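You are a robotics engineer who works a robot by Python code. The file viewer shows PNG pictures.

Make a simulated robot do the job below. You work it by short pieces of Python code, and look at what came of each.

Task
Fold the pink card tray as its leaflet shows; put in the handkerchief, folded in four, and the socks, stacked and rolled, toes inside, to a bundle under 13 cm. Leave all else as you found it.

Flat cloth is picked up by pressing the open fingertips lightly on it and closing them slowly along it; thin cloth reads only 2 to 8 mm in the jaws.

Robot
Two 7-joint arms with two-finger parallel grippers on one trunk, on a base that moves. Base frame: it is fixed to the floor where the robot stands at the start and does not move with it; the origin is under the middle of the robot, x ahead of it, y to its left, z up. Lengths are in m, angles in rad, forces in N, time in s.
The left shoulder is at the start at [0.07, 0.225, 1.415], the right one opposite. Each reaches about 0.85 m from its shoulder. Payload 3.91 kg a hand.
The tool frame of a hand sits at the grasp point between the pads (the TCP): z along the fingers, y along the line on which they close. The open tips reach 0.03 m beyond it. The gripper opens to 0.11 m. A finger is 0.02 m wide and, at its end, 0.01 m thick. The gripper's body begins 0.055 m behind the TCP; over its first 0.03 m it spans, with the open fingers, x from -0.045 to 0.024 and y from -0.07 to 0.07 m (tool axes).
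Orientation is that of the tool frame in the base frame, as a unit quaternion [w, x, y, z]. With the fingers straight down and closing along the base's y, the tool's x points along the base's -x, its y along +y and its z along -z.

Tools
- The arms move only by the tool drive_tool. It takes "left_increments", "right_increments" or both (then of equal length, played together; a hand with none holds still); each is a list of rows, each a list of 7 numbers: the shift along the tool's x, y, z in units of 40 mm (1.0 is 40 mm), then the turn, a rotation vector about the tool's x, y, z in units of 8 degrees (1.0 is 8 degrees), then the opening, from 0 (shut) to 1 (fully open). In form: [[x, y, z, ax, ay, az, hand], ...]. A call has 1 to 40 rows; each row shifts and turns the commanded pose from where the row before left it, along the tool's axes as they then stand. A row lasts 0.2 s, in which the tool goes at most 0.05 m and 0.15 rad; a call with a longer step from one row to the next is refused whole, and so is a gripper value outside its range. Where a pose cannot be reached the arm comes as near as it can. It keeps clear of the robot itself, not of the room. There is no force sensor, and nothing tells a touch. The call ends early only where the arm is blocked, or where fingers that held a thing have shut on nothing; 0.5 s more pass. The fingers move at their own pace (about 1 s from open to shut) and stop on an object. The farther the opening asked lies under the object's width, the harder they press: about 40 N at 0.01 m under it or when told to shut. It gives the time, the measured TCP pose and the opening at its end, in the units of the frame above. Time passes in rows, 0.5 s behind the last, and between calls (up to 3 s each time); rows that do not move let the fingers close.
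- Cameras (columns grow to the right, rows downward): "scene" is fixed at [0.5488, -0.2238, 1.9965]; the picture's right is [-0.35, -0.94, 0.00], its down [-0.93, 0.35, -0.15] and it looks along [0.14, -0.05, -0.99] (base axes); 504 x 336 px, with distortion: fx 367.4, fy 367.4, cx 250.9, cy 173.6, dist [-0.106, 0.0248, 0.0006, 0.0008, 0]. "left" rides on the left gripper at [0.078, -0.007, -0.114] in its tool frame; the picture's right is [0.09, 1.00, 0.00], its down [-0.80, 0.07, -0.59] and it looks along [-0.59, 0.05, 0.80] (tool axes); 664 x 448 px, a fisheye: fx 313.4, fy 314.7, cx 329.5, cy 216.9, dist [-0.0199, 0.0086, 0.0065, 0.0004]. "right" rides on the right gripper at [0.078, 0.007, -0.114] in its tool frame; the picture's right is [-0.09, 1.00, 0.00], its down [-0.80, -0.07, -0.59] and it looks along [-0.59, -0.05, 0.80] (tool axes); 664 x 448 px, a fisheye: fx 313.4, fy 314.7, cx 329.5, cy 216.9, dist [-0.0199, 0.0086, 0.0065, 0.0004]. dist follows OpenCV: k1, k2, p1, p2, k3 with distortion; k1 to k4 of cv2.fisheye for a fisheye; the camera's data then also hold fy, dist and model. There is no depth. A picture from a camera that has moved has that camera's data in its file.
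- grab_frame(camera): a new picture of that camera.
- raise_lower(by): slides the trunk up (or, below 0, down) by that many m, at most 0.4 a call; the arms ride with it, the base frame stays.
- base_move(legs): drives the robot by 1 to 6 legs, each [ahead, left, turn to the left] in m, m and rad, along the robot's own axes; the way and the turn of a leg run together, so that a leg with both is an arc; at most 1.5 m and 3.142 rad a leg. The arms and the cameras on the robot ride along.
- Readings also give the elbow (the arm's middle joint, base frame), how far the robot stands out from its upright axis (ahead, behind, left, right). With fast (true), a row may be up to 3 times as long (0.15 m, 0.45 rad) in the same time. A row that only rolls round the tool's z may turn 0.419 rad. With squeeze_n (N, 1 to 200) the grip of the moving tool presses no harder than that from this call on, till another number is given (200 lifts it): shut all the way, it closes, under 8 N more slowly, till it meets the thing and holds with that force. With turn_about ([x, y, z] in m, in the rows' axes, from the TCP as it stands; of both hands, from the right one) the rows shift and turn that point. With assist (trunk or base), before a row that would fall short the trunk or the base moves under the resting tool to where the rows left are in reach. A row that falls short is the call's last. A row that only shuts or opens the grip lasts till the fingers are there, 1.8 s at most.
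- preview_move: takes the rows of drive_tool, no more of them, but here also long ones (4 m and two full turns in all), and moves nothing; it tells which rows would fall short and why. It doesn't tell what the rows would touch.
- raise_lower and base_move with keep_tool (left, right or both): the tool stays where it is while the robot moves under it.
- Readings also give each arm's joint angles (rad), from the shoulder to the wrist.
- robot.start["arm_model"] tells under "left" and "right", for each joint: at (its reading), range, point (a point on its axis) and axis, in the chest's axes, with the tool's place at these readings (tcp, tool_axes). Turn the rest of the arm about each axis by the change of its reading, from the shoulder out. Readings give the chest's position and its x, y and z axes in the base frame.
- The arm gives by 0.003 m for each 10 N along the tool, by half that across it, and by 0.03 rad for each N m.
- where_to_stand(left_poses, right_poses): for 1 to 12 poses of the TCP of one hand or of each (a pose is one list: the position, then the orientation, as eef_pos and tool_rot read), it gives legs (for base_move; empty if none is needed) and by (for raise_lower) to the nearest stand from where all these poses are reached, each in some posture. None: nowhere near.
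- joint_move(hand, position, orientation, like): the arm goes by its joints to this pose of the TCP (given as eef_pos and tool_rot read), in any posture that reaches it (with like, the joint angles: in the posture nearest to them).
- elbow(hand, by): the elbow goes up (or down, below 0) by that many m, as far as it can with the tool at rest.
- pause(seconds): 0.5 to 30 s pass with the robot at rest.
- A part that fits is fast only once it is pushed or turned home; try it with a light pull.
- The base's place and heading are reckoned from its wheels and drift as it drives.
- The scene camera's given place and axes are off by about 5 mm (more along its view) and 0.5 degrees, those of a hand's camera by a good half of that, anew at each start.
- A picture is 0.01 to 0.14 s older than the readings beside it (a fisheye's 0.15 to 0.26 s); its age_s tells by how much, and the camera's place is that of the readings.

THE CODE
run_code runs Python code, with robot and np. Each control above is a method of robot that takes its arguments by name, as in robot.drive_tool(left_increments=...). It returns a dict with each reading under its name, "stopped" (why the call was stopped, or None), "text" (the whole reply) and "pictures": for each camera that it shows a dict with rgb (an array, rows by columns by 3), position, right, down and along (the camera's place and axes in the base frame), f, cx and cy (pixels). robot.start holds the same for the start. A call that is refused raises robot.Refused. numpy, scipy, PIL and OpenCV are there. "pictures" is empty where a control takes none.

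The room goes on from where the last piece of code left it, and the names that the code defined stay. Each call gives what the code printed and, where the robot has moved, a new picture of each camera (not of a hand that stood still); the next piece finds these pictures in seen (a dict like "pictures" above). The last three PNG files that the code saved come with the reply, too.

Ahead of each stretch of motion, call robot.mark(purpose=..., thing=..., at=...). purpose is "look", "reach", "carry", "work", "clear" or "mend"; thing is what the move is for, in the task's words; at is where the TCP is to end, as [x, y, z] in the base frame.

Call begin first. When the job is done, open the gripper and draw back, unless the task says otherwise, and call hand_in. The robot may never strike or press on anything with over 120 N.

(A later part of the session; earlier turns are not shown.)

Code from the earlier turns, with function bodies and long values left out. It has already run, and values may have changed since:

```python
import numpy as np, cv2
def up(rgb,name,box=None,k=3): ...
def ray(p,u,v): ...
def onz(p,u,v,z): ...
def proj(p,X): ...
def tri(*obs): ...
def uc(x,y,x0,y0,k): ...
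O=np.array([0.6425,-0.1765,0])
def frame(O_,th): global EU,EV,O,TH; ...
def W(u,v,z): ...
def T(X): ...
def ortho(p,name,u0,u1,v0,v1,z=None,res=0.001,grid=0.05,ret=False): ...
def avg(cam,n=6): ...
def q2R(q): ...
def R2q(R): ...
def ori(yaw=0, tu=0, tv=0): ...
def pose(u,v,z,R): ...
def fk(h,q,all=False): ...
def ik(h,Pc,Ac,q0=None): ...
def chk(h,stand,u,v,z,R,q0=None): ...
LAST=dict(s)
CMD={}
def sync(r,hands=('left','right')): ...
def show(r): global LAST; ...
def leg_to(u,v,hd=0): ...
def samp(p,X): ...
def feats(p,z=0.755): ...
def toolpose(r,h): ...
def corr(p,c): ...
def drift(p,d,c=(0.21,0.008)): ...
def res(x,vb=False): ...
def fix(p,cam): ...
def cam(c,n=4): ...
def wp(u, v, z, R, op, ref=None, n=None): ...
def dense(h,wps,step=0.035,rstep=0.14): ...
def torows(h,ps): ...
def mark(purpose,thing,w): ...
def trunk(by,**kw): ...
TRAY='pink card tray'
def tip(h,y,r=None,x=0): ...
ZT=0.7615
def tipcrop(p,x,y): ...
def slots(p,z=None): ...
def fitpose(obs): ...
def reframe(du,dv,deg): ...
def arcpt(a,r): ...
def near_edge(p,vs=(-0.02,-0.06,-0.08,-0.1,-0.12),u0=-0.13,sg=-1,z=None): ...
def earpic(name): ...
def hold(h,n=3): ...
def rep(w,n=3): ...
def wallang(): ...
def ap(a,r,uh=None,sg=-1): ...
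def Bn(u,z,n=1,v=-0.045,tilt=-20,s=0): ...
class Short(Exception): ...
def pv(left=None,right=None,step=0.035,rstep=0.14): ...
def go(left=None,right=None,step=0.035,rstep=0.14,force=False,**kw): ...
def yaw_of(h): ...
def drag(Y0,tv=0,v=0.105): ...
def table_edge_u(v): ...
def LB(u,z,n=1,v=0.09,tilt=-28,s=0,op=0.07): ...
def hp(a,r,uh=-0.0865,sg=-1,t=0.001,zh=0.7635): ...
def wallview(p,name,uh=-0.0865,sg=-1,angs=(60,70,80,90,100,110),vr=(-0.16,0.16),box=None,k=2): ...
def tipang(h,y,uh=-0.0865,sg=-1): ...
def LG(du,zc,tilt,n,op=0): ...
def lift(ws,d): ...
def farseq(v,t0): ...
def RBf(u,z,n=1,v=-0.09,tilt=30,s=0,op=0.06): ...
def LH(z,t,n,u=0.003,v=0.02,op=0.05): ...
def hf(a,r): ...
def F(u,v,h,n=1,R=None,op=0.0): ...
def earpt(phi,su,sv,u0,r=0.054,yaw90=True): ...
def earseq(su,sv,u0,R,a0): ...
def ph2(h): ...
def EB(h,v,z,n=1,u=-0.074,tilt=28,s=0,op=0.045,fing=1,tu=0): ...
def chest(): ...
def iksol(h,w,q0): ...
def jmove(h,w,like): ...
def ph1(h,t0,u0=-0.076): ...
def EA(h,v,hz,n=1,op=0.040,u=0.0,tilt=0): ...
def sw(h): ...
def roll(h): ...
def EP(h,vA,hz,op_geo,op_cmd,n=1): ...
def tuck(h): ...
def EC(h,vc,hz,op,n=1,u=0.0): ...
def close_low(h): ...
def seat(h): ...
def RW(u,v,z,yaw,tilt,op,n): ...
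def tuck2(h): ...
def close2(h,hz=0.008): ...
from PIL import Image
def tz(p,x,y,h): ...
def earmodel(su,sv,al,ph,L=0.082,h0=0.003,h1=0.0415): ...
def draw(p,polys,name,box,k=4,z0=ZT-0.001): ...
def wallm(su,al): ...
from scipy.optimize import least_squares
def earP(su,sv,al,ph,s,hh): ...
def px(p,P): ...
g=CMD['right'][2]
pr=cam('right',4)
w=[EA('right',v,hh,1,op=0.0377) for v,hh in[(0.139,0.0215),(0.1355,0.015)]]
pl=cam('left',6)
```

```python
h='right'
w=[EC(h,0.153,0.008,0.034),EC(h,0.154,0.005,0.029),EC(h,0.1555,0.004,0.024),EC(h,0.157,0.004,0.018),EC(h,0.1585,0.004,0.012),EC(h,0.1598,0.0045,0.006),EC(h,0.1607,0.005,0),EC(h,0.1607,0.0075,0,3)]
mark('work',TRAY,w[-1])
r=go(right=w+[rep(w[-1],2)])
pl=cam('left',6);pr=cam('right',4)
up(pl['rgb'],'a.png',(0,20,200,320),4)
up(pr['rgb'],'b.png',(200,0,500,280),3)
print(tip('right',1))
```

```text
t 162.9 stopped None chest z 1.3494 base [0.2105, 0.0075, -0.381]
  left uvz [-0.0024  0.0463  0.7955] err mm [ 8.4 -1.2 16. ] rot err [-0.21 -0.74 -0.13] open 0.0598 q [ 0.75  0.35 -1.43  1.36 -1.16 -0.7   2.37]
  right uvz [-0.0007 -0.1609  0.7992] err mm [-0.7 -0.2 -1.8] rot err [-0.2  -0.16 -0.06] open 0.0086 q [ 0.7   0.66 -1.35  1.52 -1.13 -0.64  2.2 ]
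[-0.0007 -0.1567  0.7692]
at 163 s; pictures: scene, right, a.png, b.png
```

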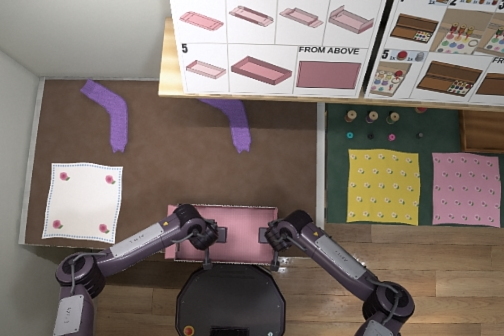

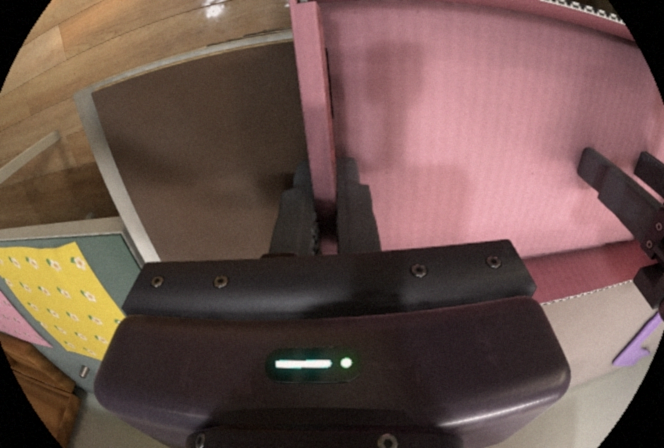

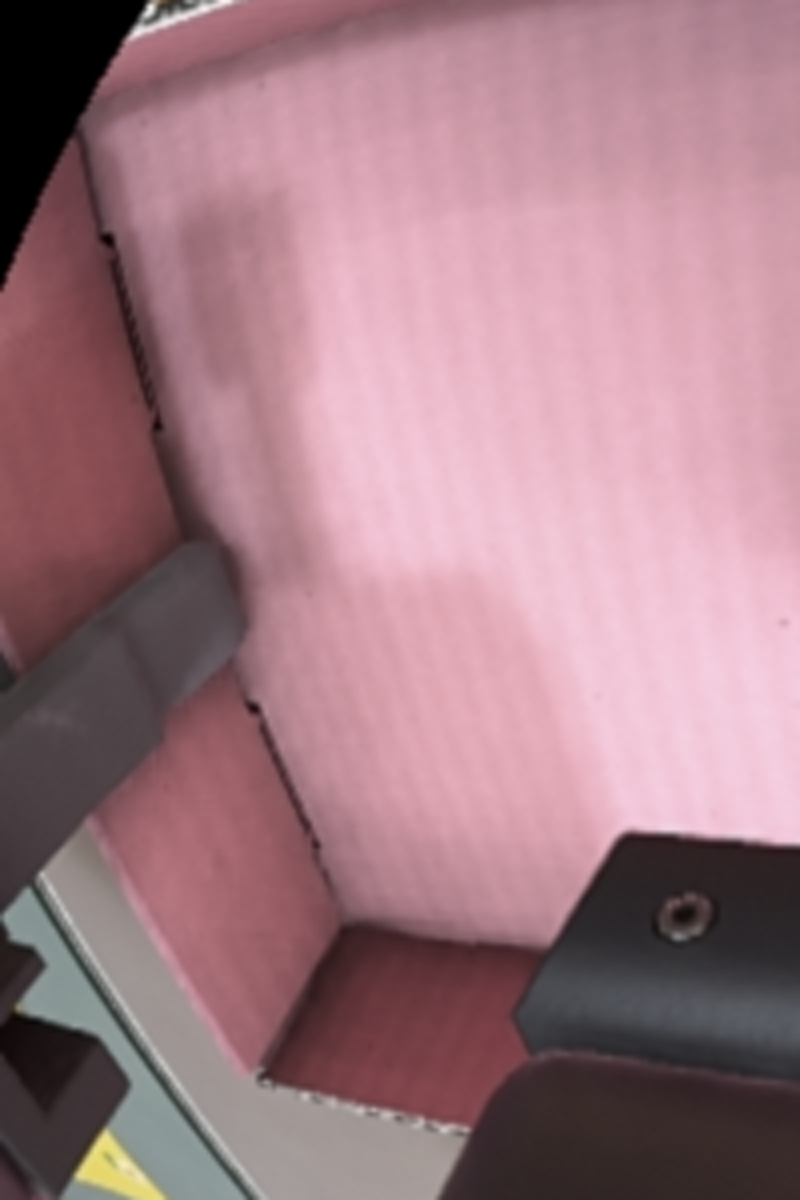

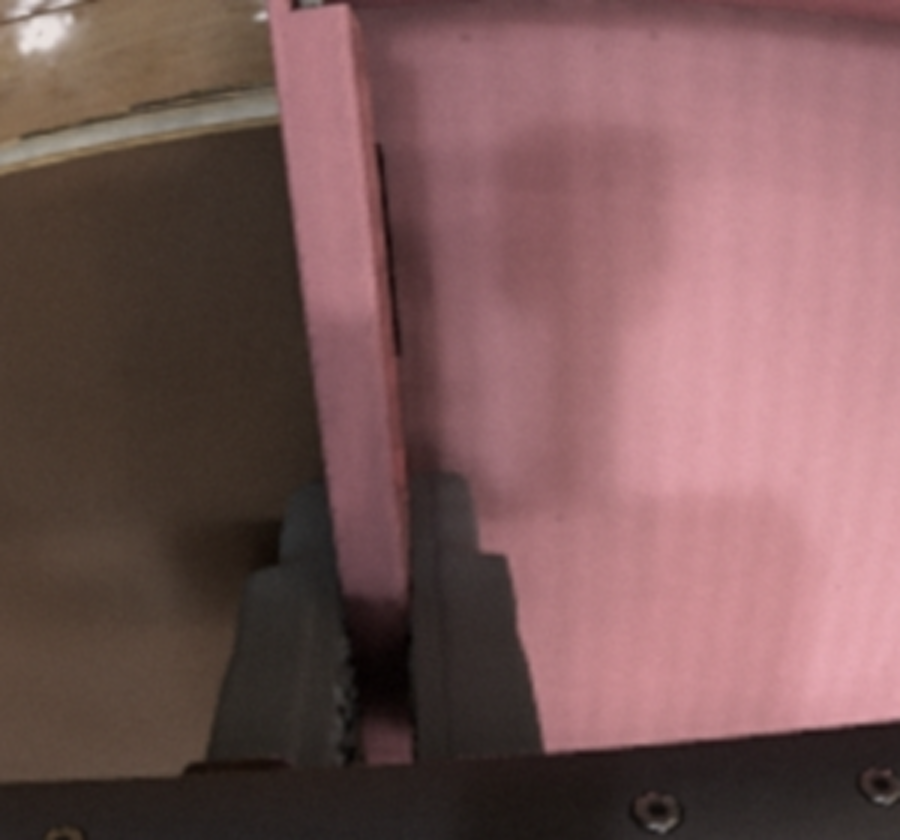

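```python
p0=pl
wl=dict(p=np.array(LAST['left_eef_pos'])+[0,0,-0.003],R=CMD['left'][1],g=CMD['left'][2],n=2)
h='right'
w=[EC(h,0.1608,0.004,0,2),EC(h,0.1608,-0.009,0,3)]
mark('work',TRAY,w[-1])
r=go(left=[wl],right=w+[rep(w[-1],2)])
pl=cam('left',6);pr=cam('right',4)
up(pl['rgb'],'a.png',(0,20,200,320),4)
up(pr['rgb'],'b.png',(200,0,500,280),3)
print(tip('right',1))
```

```text
t 165.1 stopped None chest z 1.3495 base [0.2105, 0.0075, -0.381]
  left uvz [0.0055 0.0464 0.8076] err mm [ 7.9  0.1 15.1] rot err [ 0.05 -0.92 -0.01] open 0.0598 q [ 0.77  0.34 -1.41  1.36 -1.21 -0.7   2.38]
  right uvz [ 0.0008 -0.1609  0.7969] err mm [ 0.8 -0.1 12.4] rot err [-0.18 -0.27  0.19] open 0.0086 q [ 0.7   0.65 -1.35  1.5  -1.12 -0.63  2.18]
[ 0.0009 -0.1567  0.7669]
at 165 s; pictures: scene, left, a.png, b.png
```

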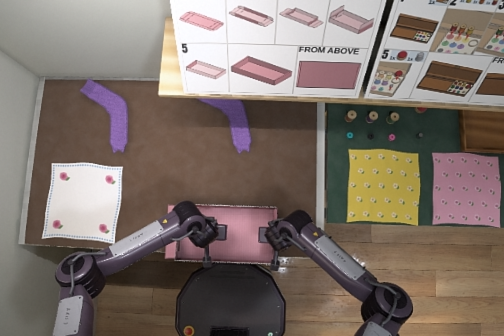

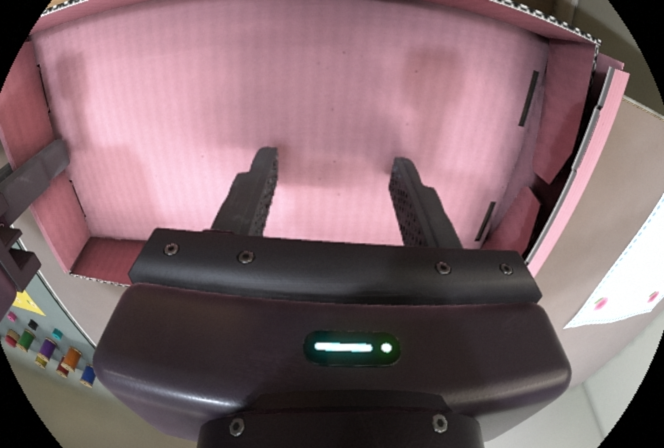

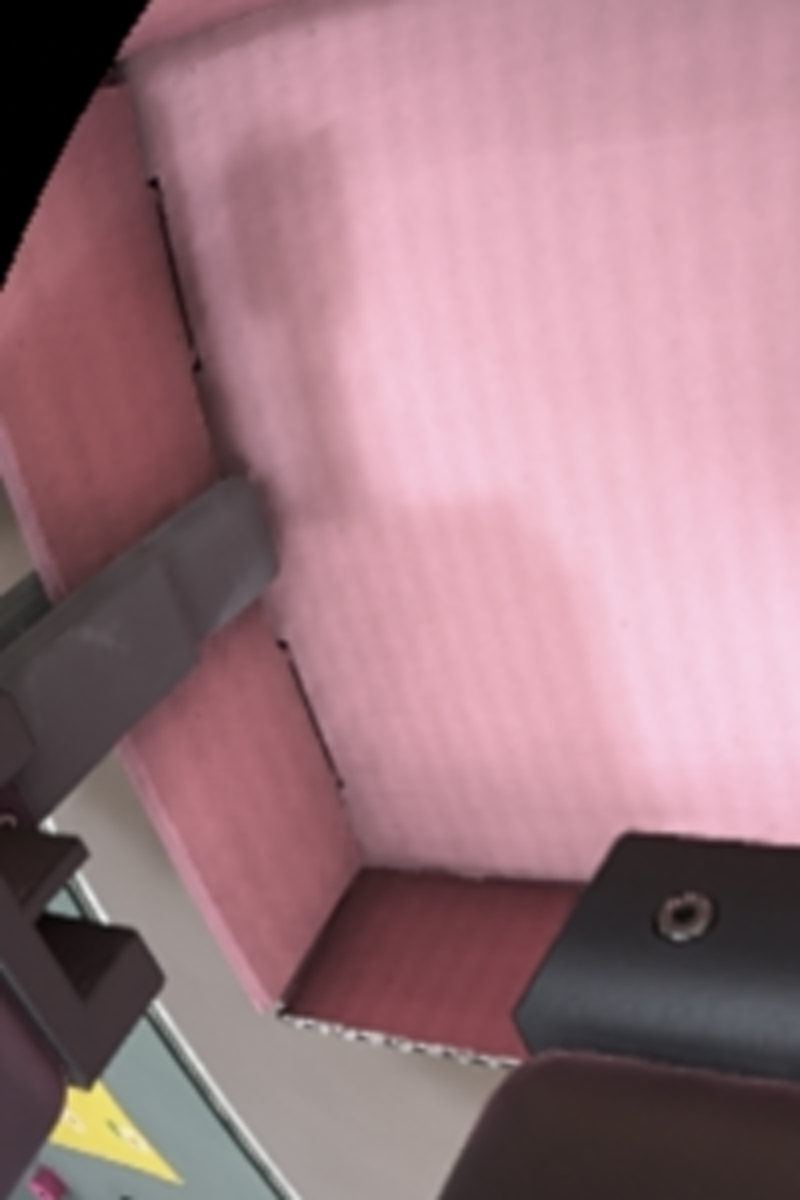

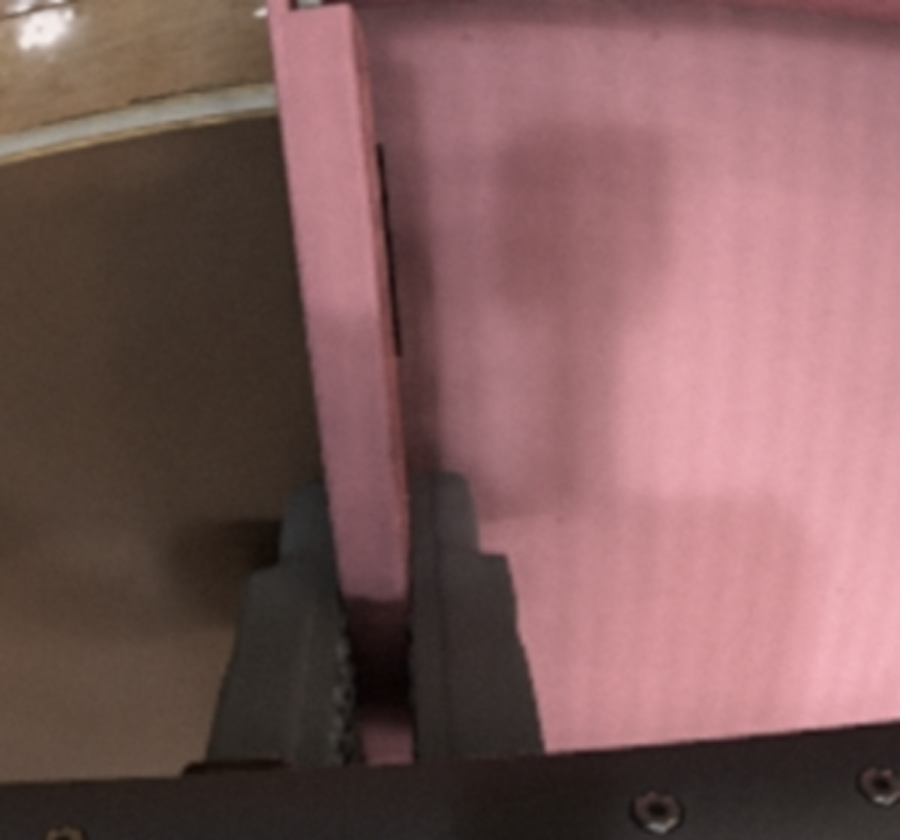

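```python
g=CMD['left'][2];sync(LAST,['left']);CMD['left'][2]=g
print(r['text']);print([k for k in r.keys()])
pl=cam('left',12)
def wallview(p,v,name,u0=-0.095,u1=0.095,h0=-0.012,h1=0.055,res=0.00015):
    us=np.arange(u0,u1,res);hs=np.arange(h1,h0,-res);U,H=np.meshgrid(us,hs)
    X=O+U[...,None]*EU+v*EV+np.array([0,0,1.])*(ZT-0.001+H[...,None])
    q=proj(p,X.reshape(-1,3)).reshape(*U.shape,2).astype(np.float32)
    im=cv2.remap(p['rgb'],q[...,0],q[...,1],cv2.INTER_CUBIC)
    for hh in(0,0.01,0.02,0.03,0.04,0.05):
        y=int((h1-hh)/res);cv2.line(im,(0,y),(25,y),(0,255,255),1);cv2.putText(im,'%d'%(hh*1000),(28,y+4),0,0.4,(255,255,0),1)
    if name: Image.fromarray(im).save(name)
    return im
Image.fromarray(np.vstack([wallview(p0,-0.1565,None),wallview(pl,-0.1565,None)])).save('a.png')
```

```text
t: 165.1
left_eef_pos: [0.5864, -0.0978, 0.8076]
left_tool_rot: [0.008, 0.193, 0.981, -0.001]
left_opening: 0.0598
left_joint angles: [0.771, 0.342, -1.41, 1.358, -1.206, -0.696, 2.379]
left_elbow: [0.576, 0.188, 1.145]
right_eef_pos: [0.5056, -0.2888, 0.7969]
right_tool_rot: [0.002, 0.186, 0.983, -0.002]
right_opening: 0.0086
right_joint angles: [0.698, 0.651, -1.349, 1.497, -1.117, -0.632, 2.18]
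right_elbow: [0.279, -0.445, 1.161]
left joints allow a turn about the tool's z of: [6.109, -3.316]
right joints allow a turn about the tool's z of: [3.665, -5.76]
trunk travel left (down, up): [-0.845, 0.095]
robot x, y, heading: [0.2105, 0.0075, -0.381]
stands out: [0.48, 0.26, 0.38, 0.47]
chest position: [0.2074, 0.0046, 1.3495]
chest axes: [[0.928, -0.3725, -0.0001], [0.3725, 0.928, 0.0002], [0.0, -0.0002, 1.0]]
['stopped', 'text', 't', 'left_eef_pos', 'left_tool_rot', 'left_opening', 'left_joint angles', 'left_elbow', 'right_eef_pos', 'right_tool_rot', 'right_opening', 'right_joint angles', 'right_elbow', "left joints allow a turn about the tool's z of", "right joints allow a turn about the tool's z of", 'trunk travel left (down, up)', 'robot x, y, heading', 'stands out', 'chest position', 'chest axes', 'pictures']
at 165 s; pictures: a.png
```

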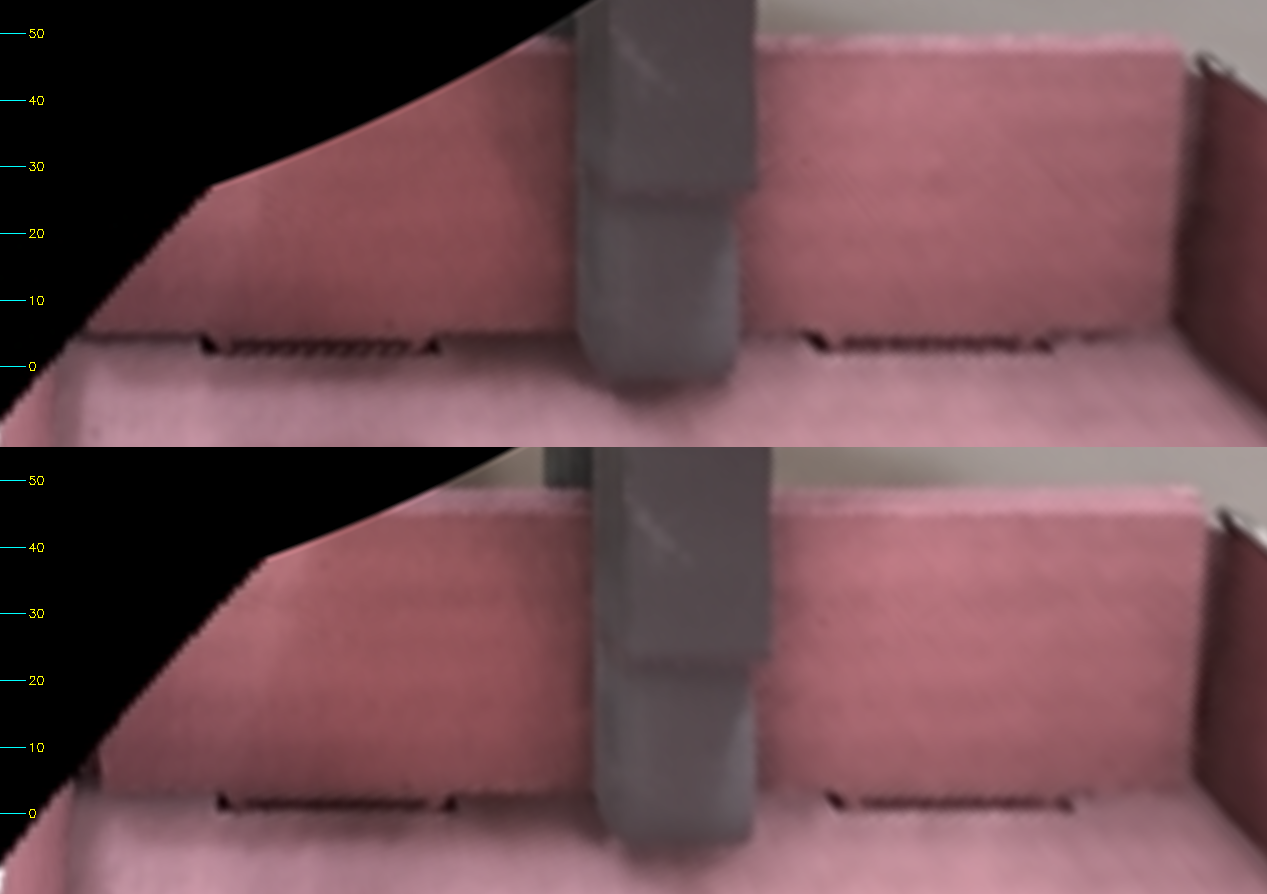

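```python
p0=pl
w=[EC(h,0.1608,-0.009,0,3)]
mark('work',TRAY,w[-1])
r=go(right=w,squeeze_n=16)
pl=cam('left',12)
Image.fromarray(np.vstack([wallview(p0,-0.1565,None),wallview(pl,-0.1565,None)])).save('a.png')
print(tip('right',1))
```

```text
t 166.0 stopped None chest z 1.3494 base [0.2106, 0.0075, -0.381]
  left uvz [0.0058 0.0462 0.8077] err mm [ 0.3 -0.2  0.1] rot err [0. 0. 0.] open 0.0598 q [ 0.77  0.34 -1.41  1.36 -1.21 -0.7   2.38]
  right uvz [ 0.0011 -0.1608  0.795 ] err mm [ 1.1 -0.  10.5] rot err [-0.07 -0.25  0.19] open 0.0091 q [ 0.7   0.65 -1.35  1.49 -1.11 -0.63  2.17]
[ 0.0013 -0.1563  0.765 ]
at 166 s; pictures: scene, a.png
```

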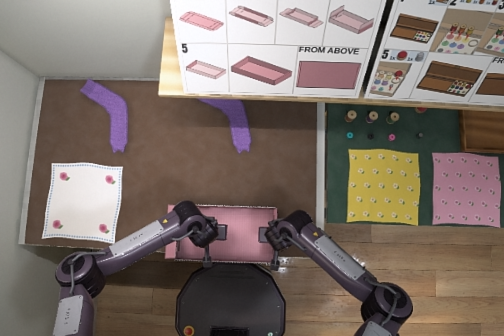

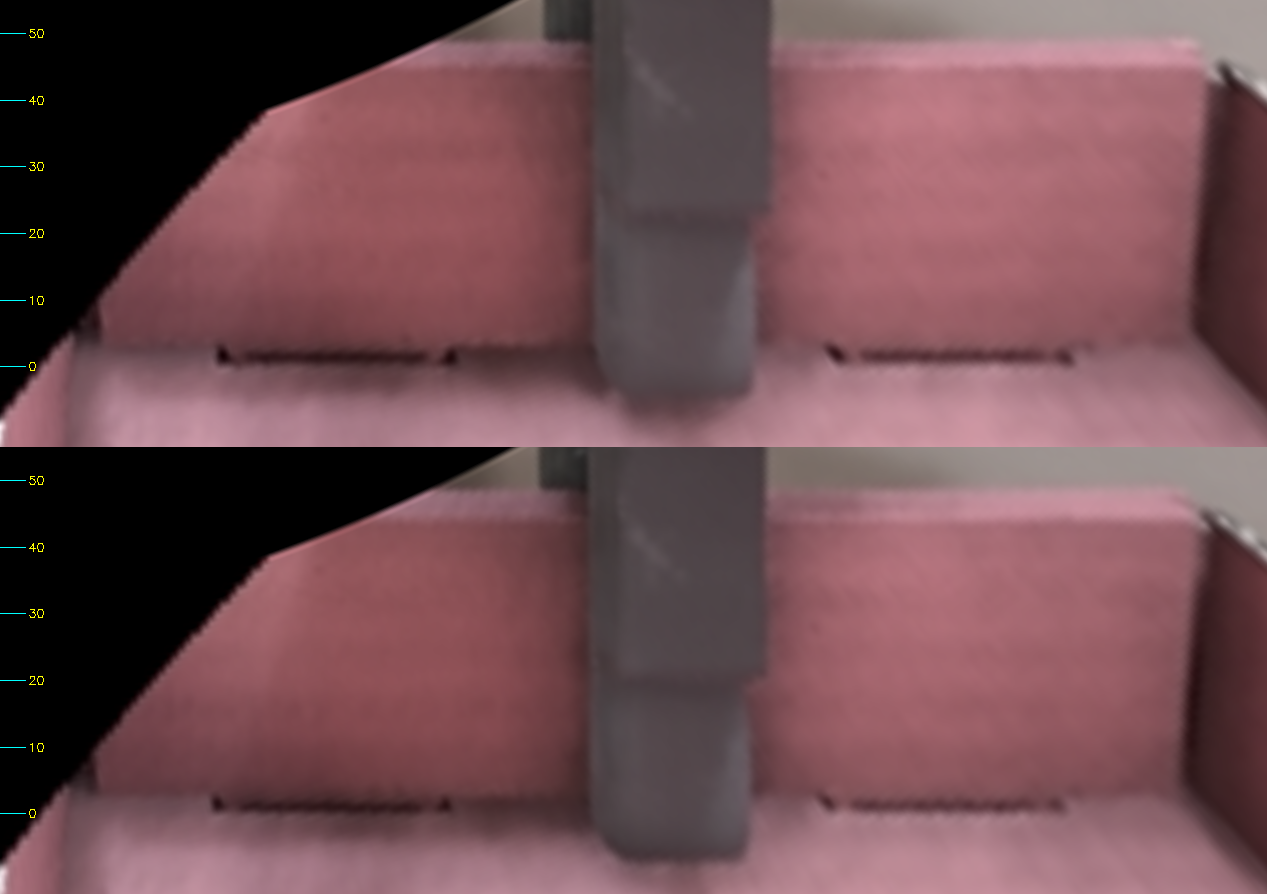

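```python
ps=cam('scene',10);pr=cam('right',6)
print(slots(pl))
def endmodel(sv,be,fold):
    b=np.radians(be);A=np.array([0.164+0.0435*np.cos(b),0.0435*np.sin(b)])
    c=np.radians(be+fold/2);B=A+0.0065*np.array([np.cos(c),np.sin(c)])
    d=np.radians(be+fold);E=B+0.0405*np.array([np.cos(d),np.sin(d)])
    P=lambda u,X:[u,sv*X[0],X[1]]
    return [(np.array([P(-.0865,[0.164,0]),P(.0865,[0.164,0]),P(.0865,A),P(-.0865,A)]),(0,255,0)),(np.array([P(-.083,B),P(.083,B),P(.0795,E),P(-.0795,E)]),(255,255,0))],A,B,E
m,A_,B_,E_=endmodel(1,58,122);print(A_,B_,E_)
draw(pl,m,'a.png',(464,0,664,320),4)
ortho(ps,'b.png',-0.11,0.11,0.10,0.24,z=ZT+0.042,res=0.0003,grid=0.01)
```

```text
[(0.0461, -0.1572, np.float64(0.049124999999999974), np.float64(-0.15705076370170712))]
[0.1871 0.0369] [0.1839 0.0426] [0.1434 0.0426]
at 166 s; pictures: a.png, b.png
```

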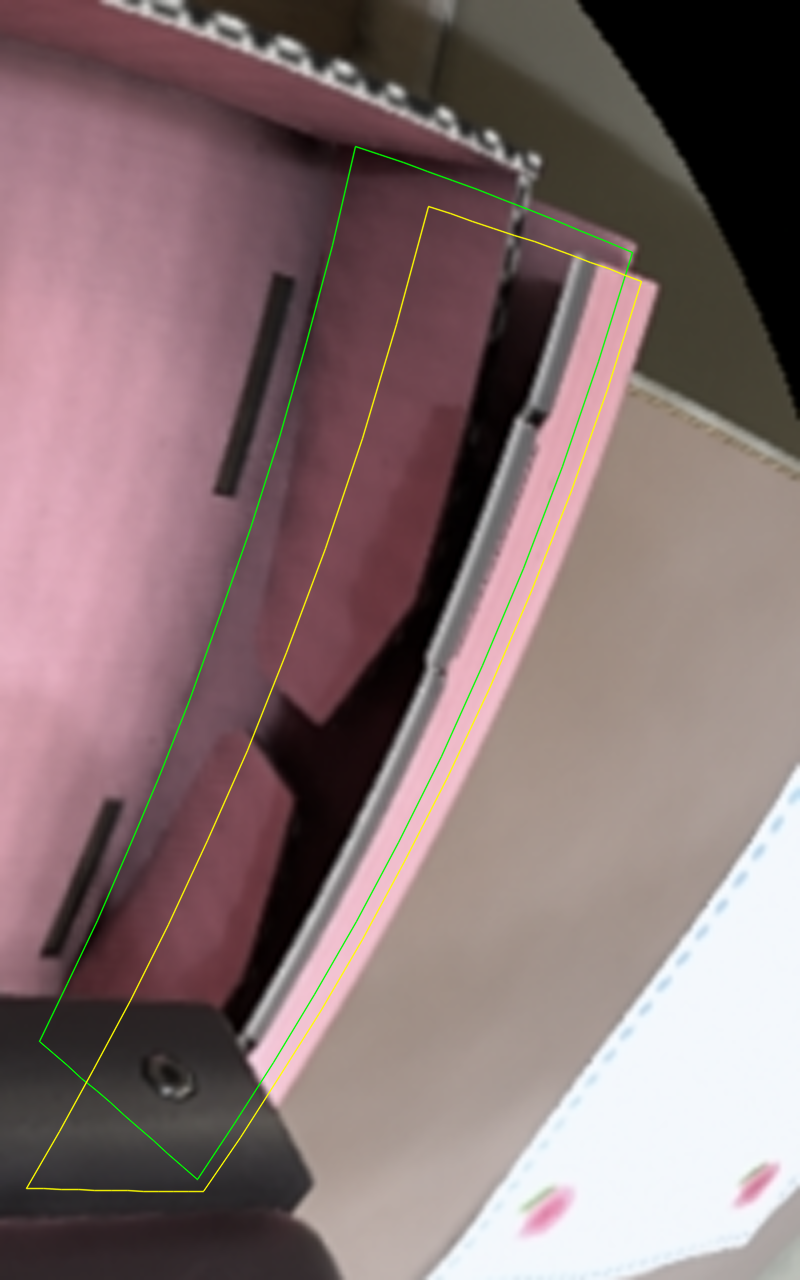

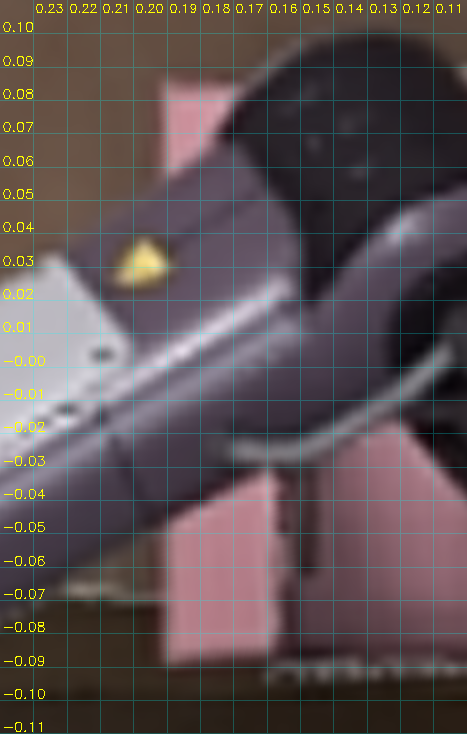

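```python
obs=[((636/4+464,246/4),'A'),((657/4+464,286/4),'B'),((590/4+464,260/4),'E')]
def res(x):
    m,A,B,E=endmodel(1,x[0],x[1]);o=[]
    for (xy,k) in obs:
        X={'A':(-.0865,A+[0.001,0]),'B':(-.083,B+[0.0008,0.0006]),'E':(-.0795,E)}[k]
        o+=list(px(pl,[X[0]+x[2],X[1][0],X[1][1]])-(np.array(xy)-0.375))
    return o
s=least_squares(res,[57,95,0],x_scale=[1,1,0.001]);print(s.x,np.round(s.fun,1));m,A_,B_,E_=endmodel(1,*s.x[:2]);print(A_,B_,E_)
draw(pl,m,'a.png',(464,0,664,320),3)
print([tz(pl,464+x/4,y/4,0.001) for x,y in[(284,275),(224,495),(114,800),(50,955)]])
```

```text
[59.9832 90.5421 -0.0007] [ 0.   0.4  0.2 -0.9 -0.1  0.4]
[0.1858 0.0377] [0.1841 0.0439] [0.1488 0.0639]
[array([-0.0638,  0.1563]), array([-0.0281,  0.1567]), array([0.0286, 0.1565]), array([0.0636, 0.157 ])]
at 166 s; pictures: a.png
```

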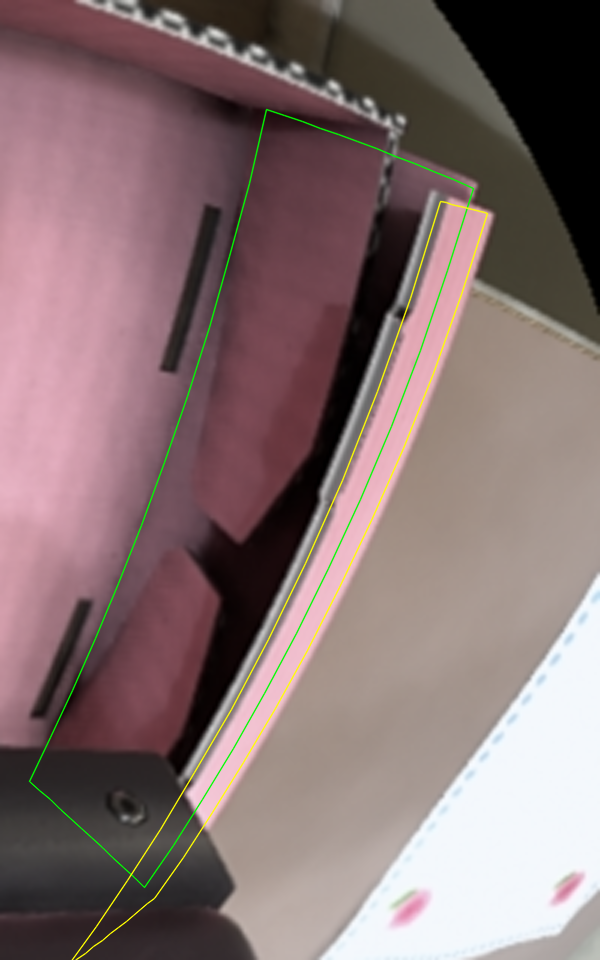

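```python
h='left'
w=[EC(h,0.075,0.052,0.052),EC(h,0.115,0.078,0.046),EC(h,0.16,0.084,0.046),EA(h,0.166,0.074,1,op=0.046)]
w+=[EA(h,v,hh,1,op=0.046) for v,hh in[(0.163,0.062),(0.155,0.0555),(0.1465,0.048),(0.142,0.041),(0.141,0.0375)]]
w+=[EC(h,0.164,0.037,0.031)]+[EC(h,vc,0.037,0.031) for vc in(0.1625,0.160,0.1575,0.1555,0.1545)]
mark('work',TRAY,w[-1])
r=go(left=w+[rep(w[-1],1)])
pl=cam('left',4);pr=cam('right',4)
up(pl['rgb'],'a.png',(180,0,480,280),3)
up(pr['rgb'],'b.png',(484,20,664,320),3)
print(tip('left',-1))
```

```text
t 170.2 stopped None chest z 1.3511 base [0.2105, 0.0076, -0.381]
  left uvz [0.0003 0.1592 0.8343] err mm [0.3 4.7 3.8] rot err [1.03 0.08 0.05] open 0.0325 q [ 0.84  0.67 -1.46  1.6  -1.21 -0.57  2.37]
  right uvz [ 0.0015 -0.1608  0.7949] err mm [ 1.5  0.  10.4] rot err [-0.07 -0.25  0.3 ] open 0.0091 q [ 0.7   0.65 -1.35  1.48 -1.1  -0.62  2.16]
[0.0003 0.1435 0.804 ]
at 170 s; pictures: scene, left, a.png, b.png
```

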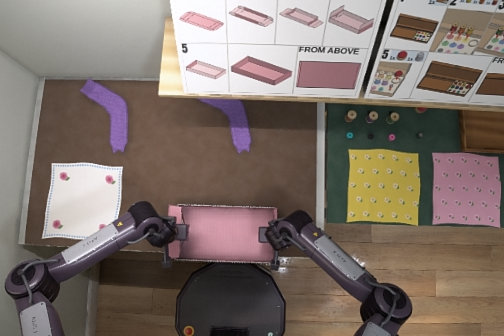

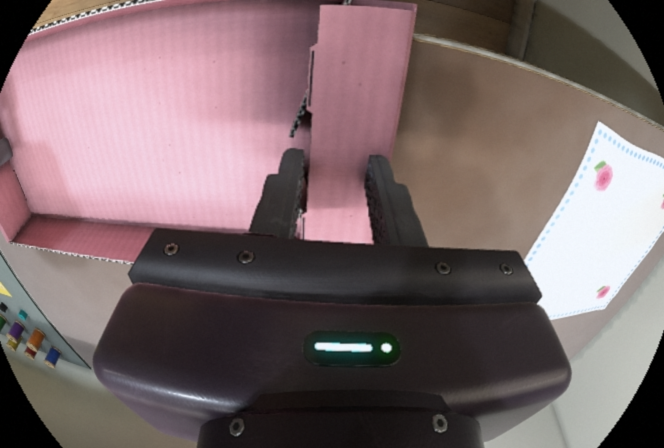

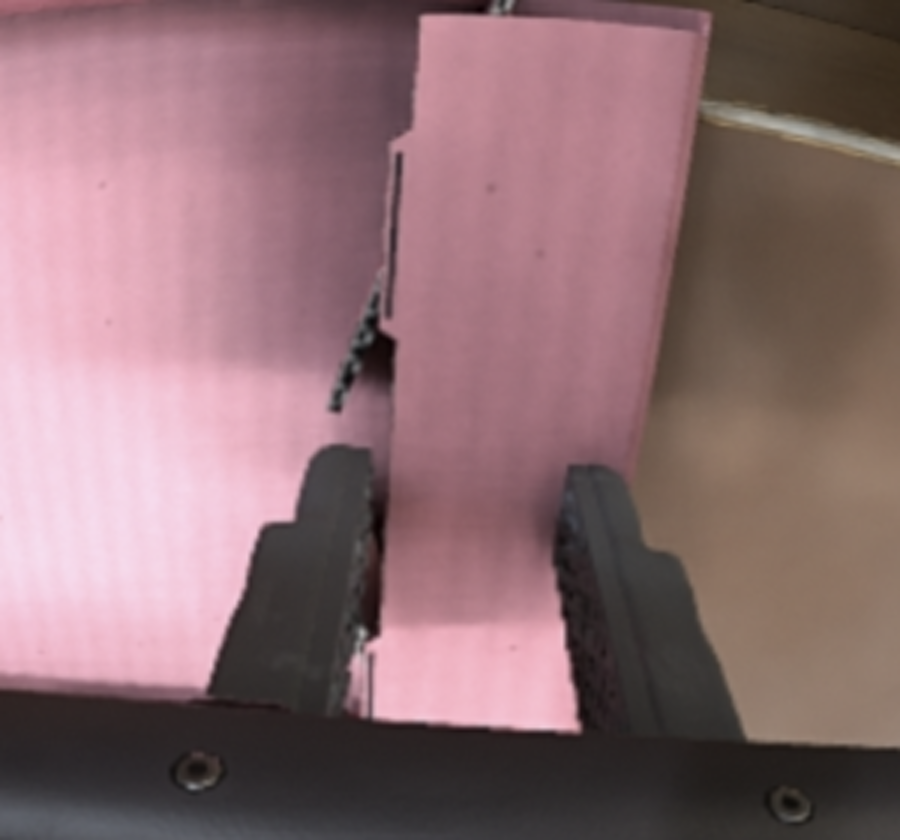

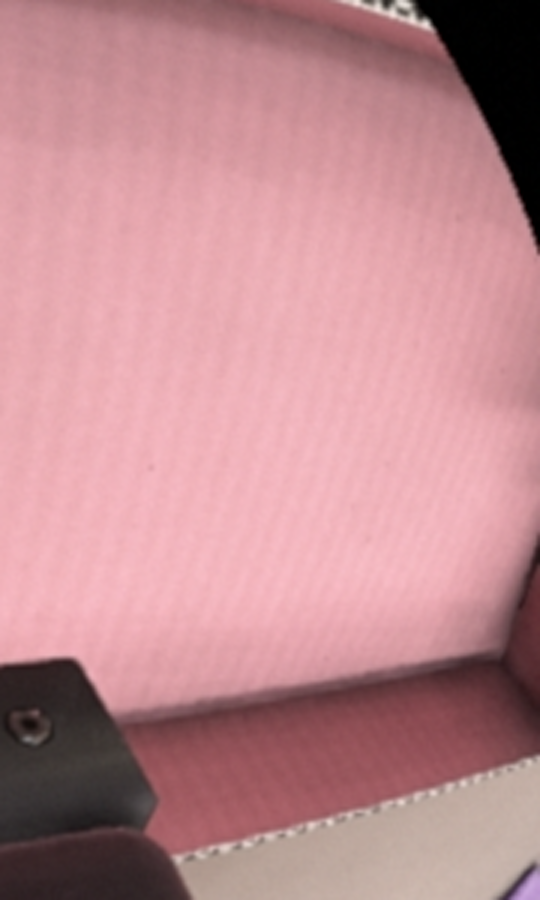

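```python
pl=cam('left',8);ps=cam('scene',10)
obs=[((711/3+180,13/3),'A'),((697/3+180,30/3),'B'),((419/3+180,15/3),'E')]
s=least_squares(res,[55,120,0],x_scale=[1,1,0.001]);print(s.x,np.round(s.fun,1));m,A_,B_,E_=endmodel(1,*s.x[:2]);print(A_,B_,E_)
for al in(86,90):
    s=least_squares(lambda x:px(pl,earP(-1,1,al,x[0],0.082,0.025))-np.array([333/3+180,411/3]),[100]);print('near ear',al,np.round(s.x,1),np.round(s.fun,1))
draw(pl,m,'a.png',(200,0,460,280),4)
ortho(ps,'b.png',-0.11,0.11,0.08,0.24,z=ZT+0.04,res=0.0003,grid=0.01)
print(slots(pl))
```

```text
[ 53.9284 127.2892  -0.0014] [-0.8 -0.1 -0.1 -0.3  0.6  0.3]
[0.1896 0.0352] [0.1866 0.0409] [0.1461 0.0401]
near ear 86 [107.7] [ 0.3 -0.9]
near ear 90 [108.] [ 0.5 -1.5]
[(-0.0461, 0.1572, np.float64(-0.03700000000000002), np.float64(0.14350706214689266))]
at 170 s; pictures: a.png, b.png
```

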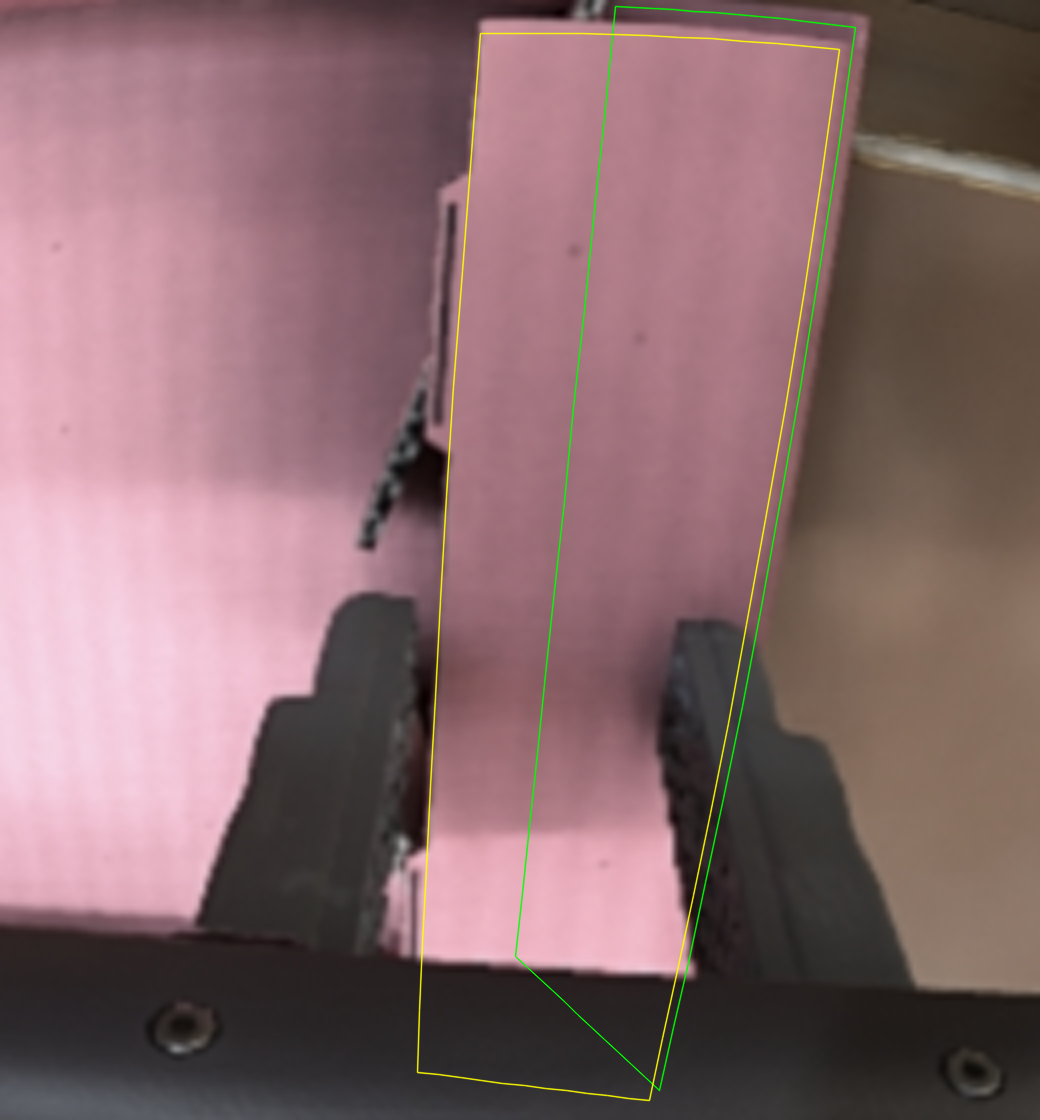

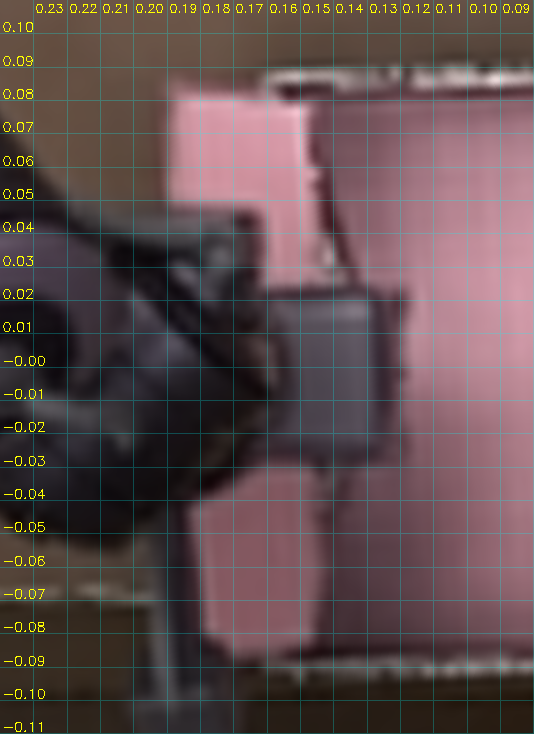

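```python
h='left'
def EO(h,v,hz,t,op=0.031,n=1): return EB(h,v,0.7635+hz,n,u=0.0,tilt=t,op=op,fing=1)
m1=[EO(h,*a) for a in[(0.176,0.046,0),(0.177,0.058,0),(0.180,0.069,5),(0.192,0.068,13),(0.203,0.058,21),(0.203,0.044,28),(0.197,0.032,30)]]
m2=[EO(h,*a) for a in[(0.187,0.033,30),(0.178,0.035,28),(0.171,0.036,24),(0.1675,0.036,18),(0.1675,0.035,10),(0.168,0.033,3),(0.1685,0.028,0)]]
print(pv(left=m1+m2))
for w_ in(m1[-1],m2[2]): print(iksol(h,w_,LAST['left_joint angles']))
```

```text
(14, 'every row is in reach')
(array([ 0.67  ,  0.9815, -1.3504,  1.5701, -0.7897,  0.0385,  1.9278]), np.float64(6.221956459021297e-07), np.float64(8.113214777087134e-06), array([-0.2003,  0.4673,  1.2107]))
(array([ 0.7045,  0.9105, -1.3622,  1.6243, -0.8524, -0.1413,  2.0272]), np.float64(4.566608011493618e-07), np.float64(6.060198530424468e-06), array([-0.1851,  0.4536,  1.2022]))
at 170 s; pictures: scene
```

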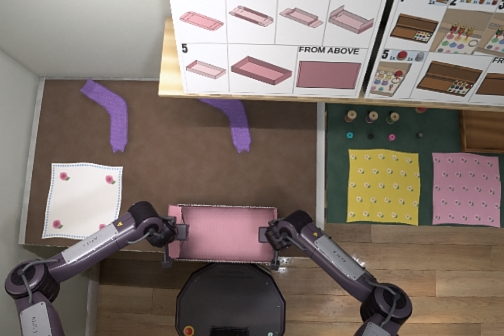

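```python
mark('mend',TRAY,m2[3])
r=go(left=m1+m2[:4]+[rep(m2[3],1)])
pl=cam('left',6)
up(pl['rgb'],'a.png',(180,0,480,280),3)
print(tip('left',-1),tip('left',1))
```

```text
t 172.8 stopped None chest z 1.3508 base [0.2105, 0.0076, -0.381]
  left uvz [0.0006 0.1623 0.833 ] err mm [0.6 0.3 0.2] rot err [-0.22  0.31  0.2 ] open 0.0317 q [ 0.74  0.87 -1.38  1.66 -0.92 -0.26  2.1 ]
  right uvz [ 0.0016 -0.1607  0.7949] err mm [ 1.6  0.1 10.4] rot err [ 0.16 -0.2   0.3 ] open 0.0091 q [ 0.7   0.65 -1.35  1.49 -1.1  -0.62  2.16]
[0.0005 0.1379 0.8095] [0.0004 0.168  0.7995]
at 173 s; pictures: scene, left, a.png
```

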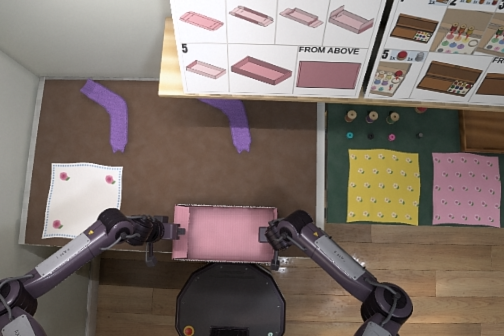

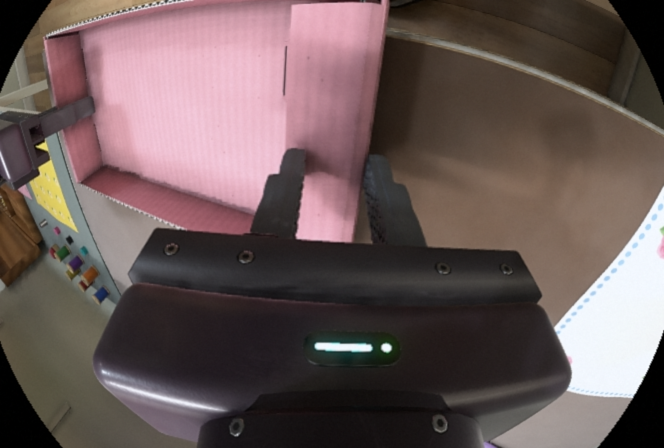

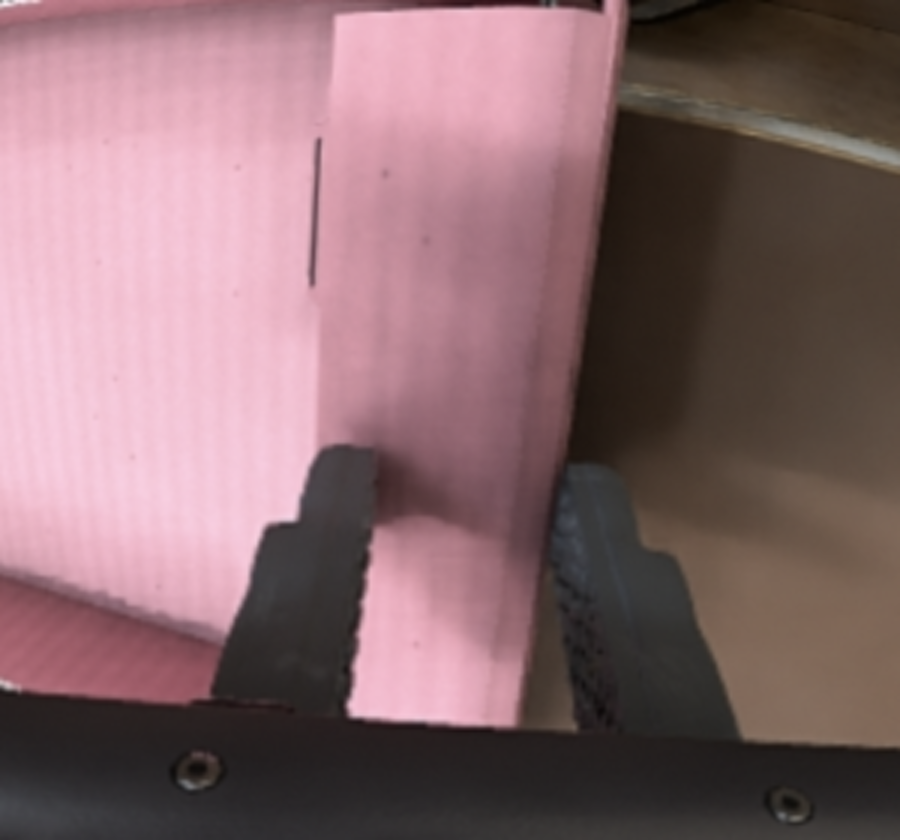

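```python
w=m2[4:]+[EO(h,0.1685,0.021,0)]
mark('work',TRAY,w[-1])
r=go(left=w+[rep(w[-1],1)])
pl=cam('left',4)
up(pl['rgb'],'a.png',(180,0,480,280),3)
print(tip('left',-1),tip('left',1))
```

```text
t 173.8 stopped None chest z 1.3508 base [0.2105, 0.0075, -0.381]
  left uvz [0.0006 0.1527 0.8158] err mm [ 0.6 -0.3  1.3] rot err [-0.25  0.07  0.05] open 0.0315 q [ 0.8   0.66 -1.45  1.56 -1.14 -0.57  2.31]
  right uvz [ 0.0016 -0.1607  0.7949] err mm [ 1.6  0.1 10.4] rot err [ 0.06 -0.34  0.3 ] open 0.0091 q [ 0.7   0.65 -1.35  1.49 -1.1  -0.62  2.16]
[0.0006 0.1368 0.7859] [0.0006 0.1683 0.7857]
at 174 s; pictures: scene, left, a.png
```

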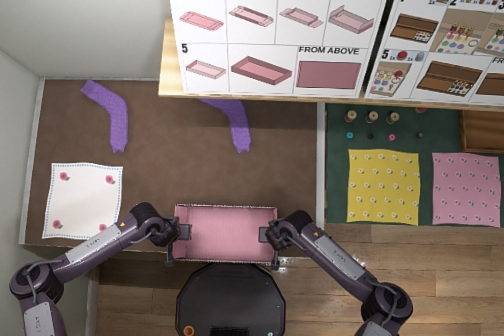

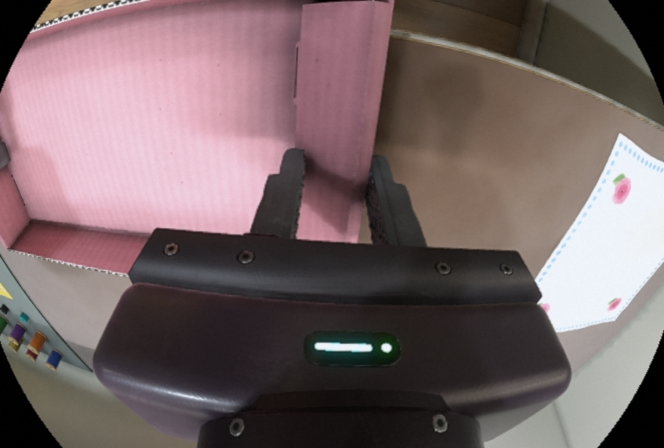

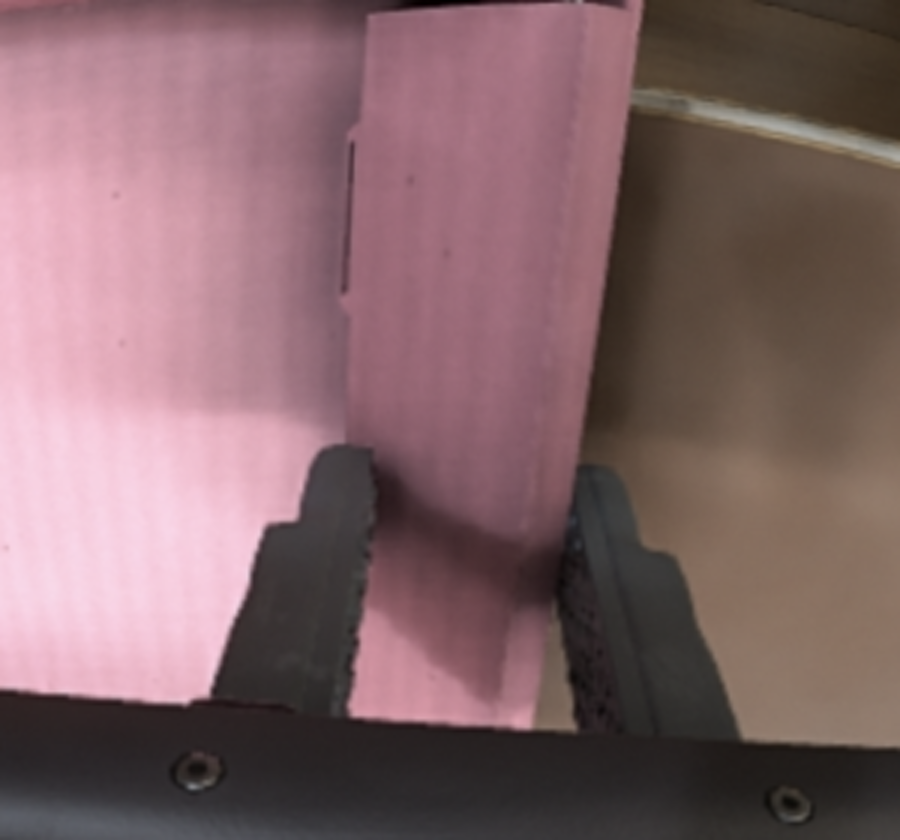

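```python
w=[EC(h,0.153,0.013,0.031),EC(h,0.154,0.0065,0.028),EC(h,0.1555,0.005,0.024),EC(h,0.157,0.005,0.018),EC(h,0.1585,0.005,0.012),EC(h,0.1598,0.005,0.006),EC(h,0.1607,0.0055,0),EC(h,0.1607,0.007,0,3)]
mark('work',TRAY,w[-1])
r=go(left=w+[rep(w[-1],1)])
pl=cam('left',4)
up(pl['rgb'],'a.png',(180,0,480,280),3)
print(tip('left',-1),tip('left',1))
```

```text
t 176.1 stopped None chest z 1.3504 base [0.2105, 0.0075, -0.381]
  left uvz [0.0003 0.1596 0.8001] err mm [ 0.3 -1.1 -0.4] rot err [0.2  0.16 0.05] open 0.0083 q [ 0.8   0.65 -1.49  1.52 -1.09 -0.56  2.27]
  right uvz [ 0.0017 -0.1608  0.7948] err mm [ 1.7 -0.  10.3] rot err [ 0.29 -0.29  0.3 ] open 0.0091 q [ 0.7   0.65 -1.35  1.49 -1.1  -0.62  2.16]
[0.0003 0.1556 0.7701] [0.0003 0.1639 0.7701]
at 176 s; pictures: scene, left, a.png
```

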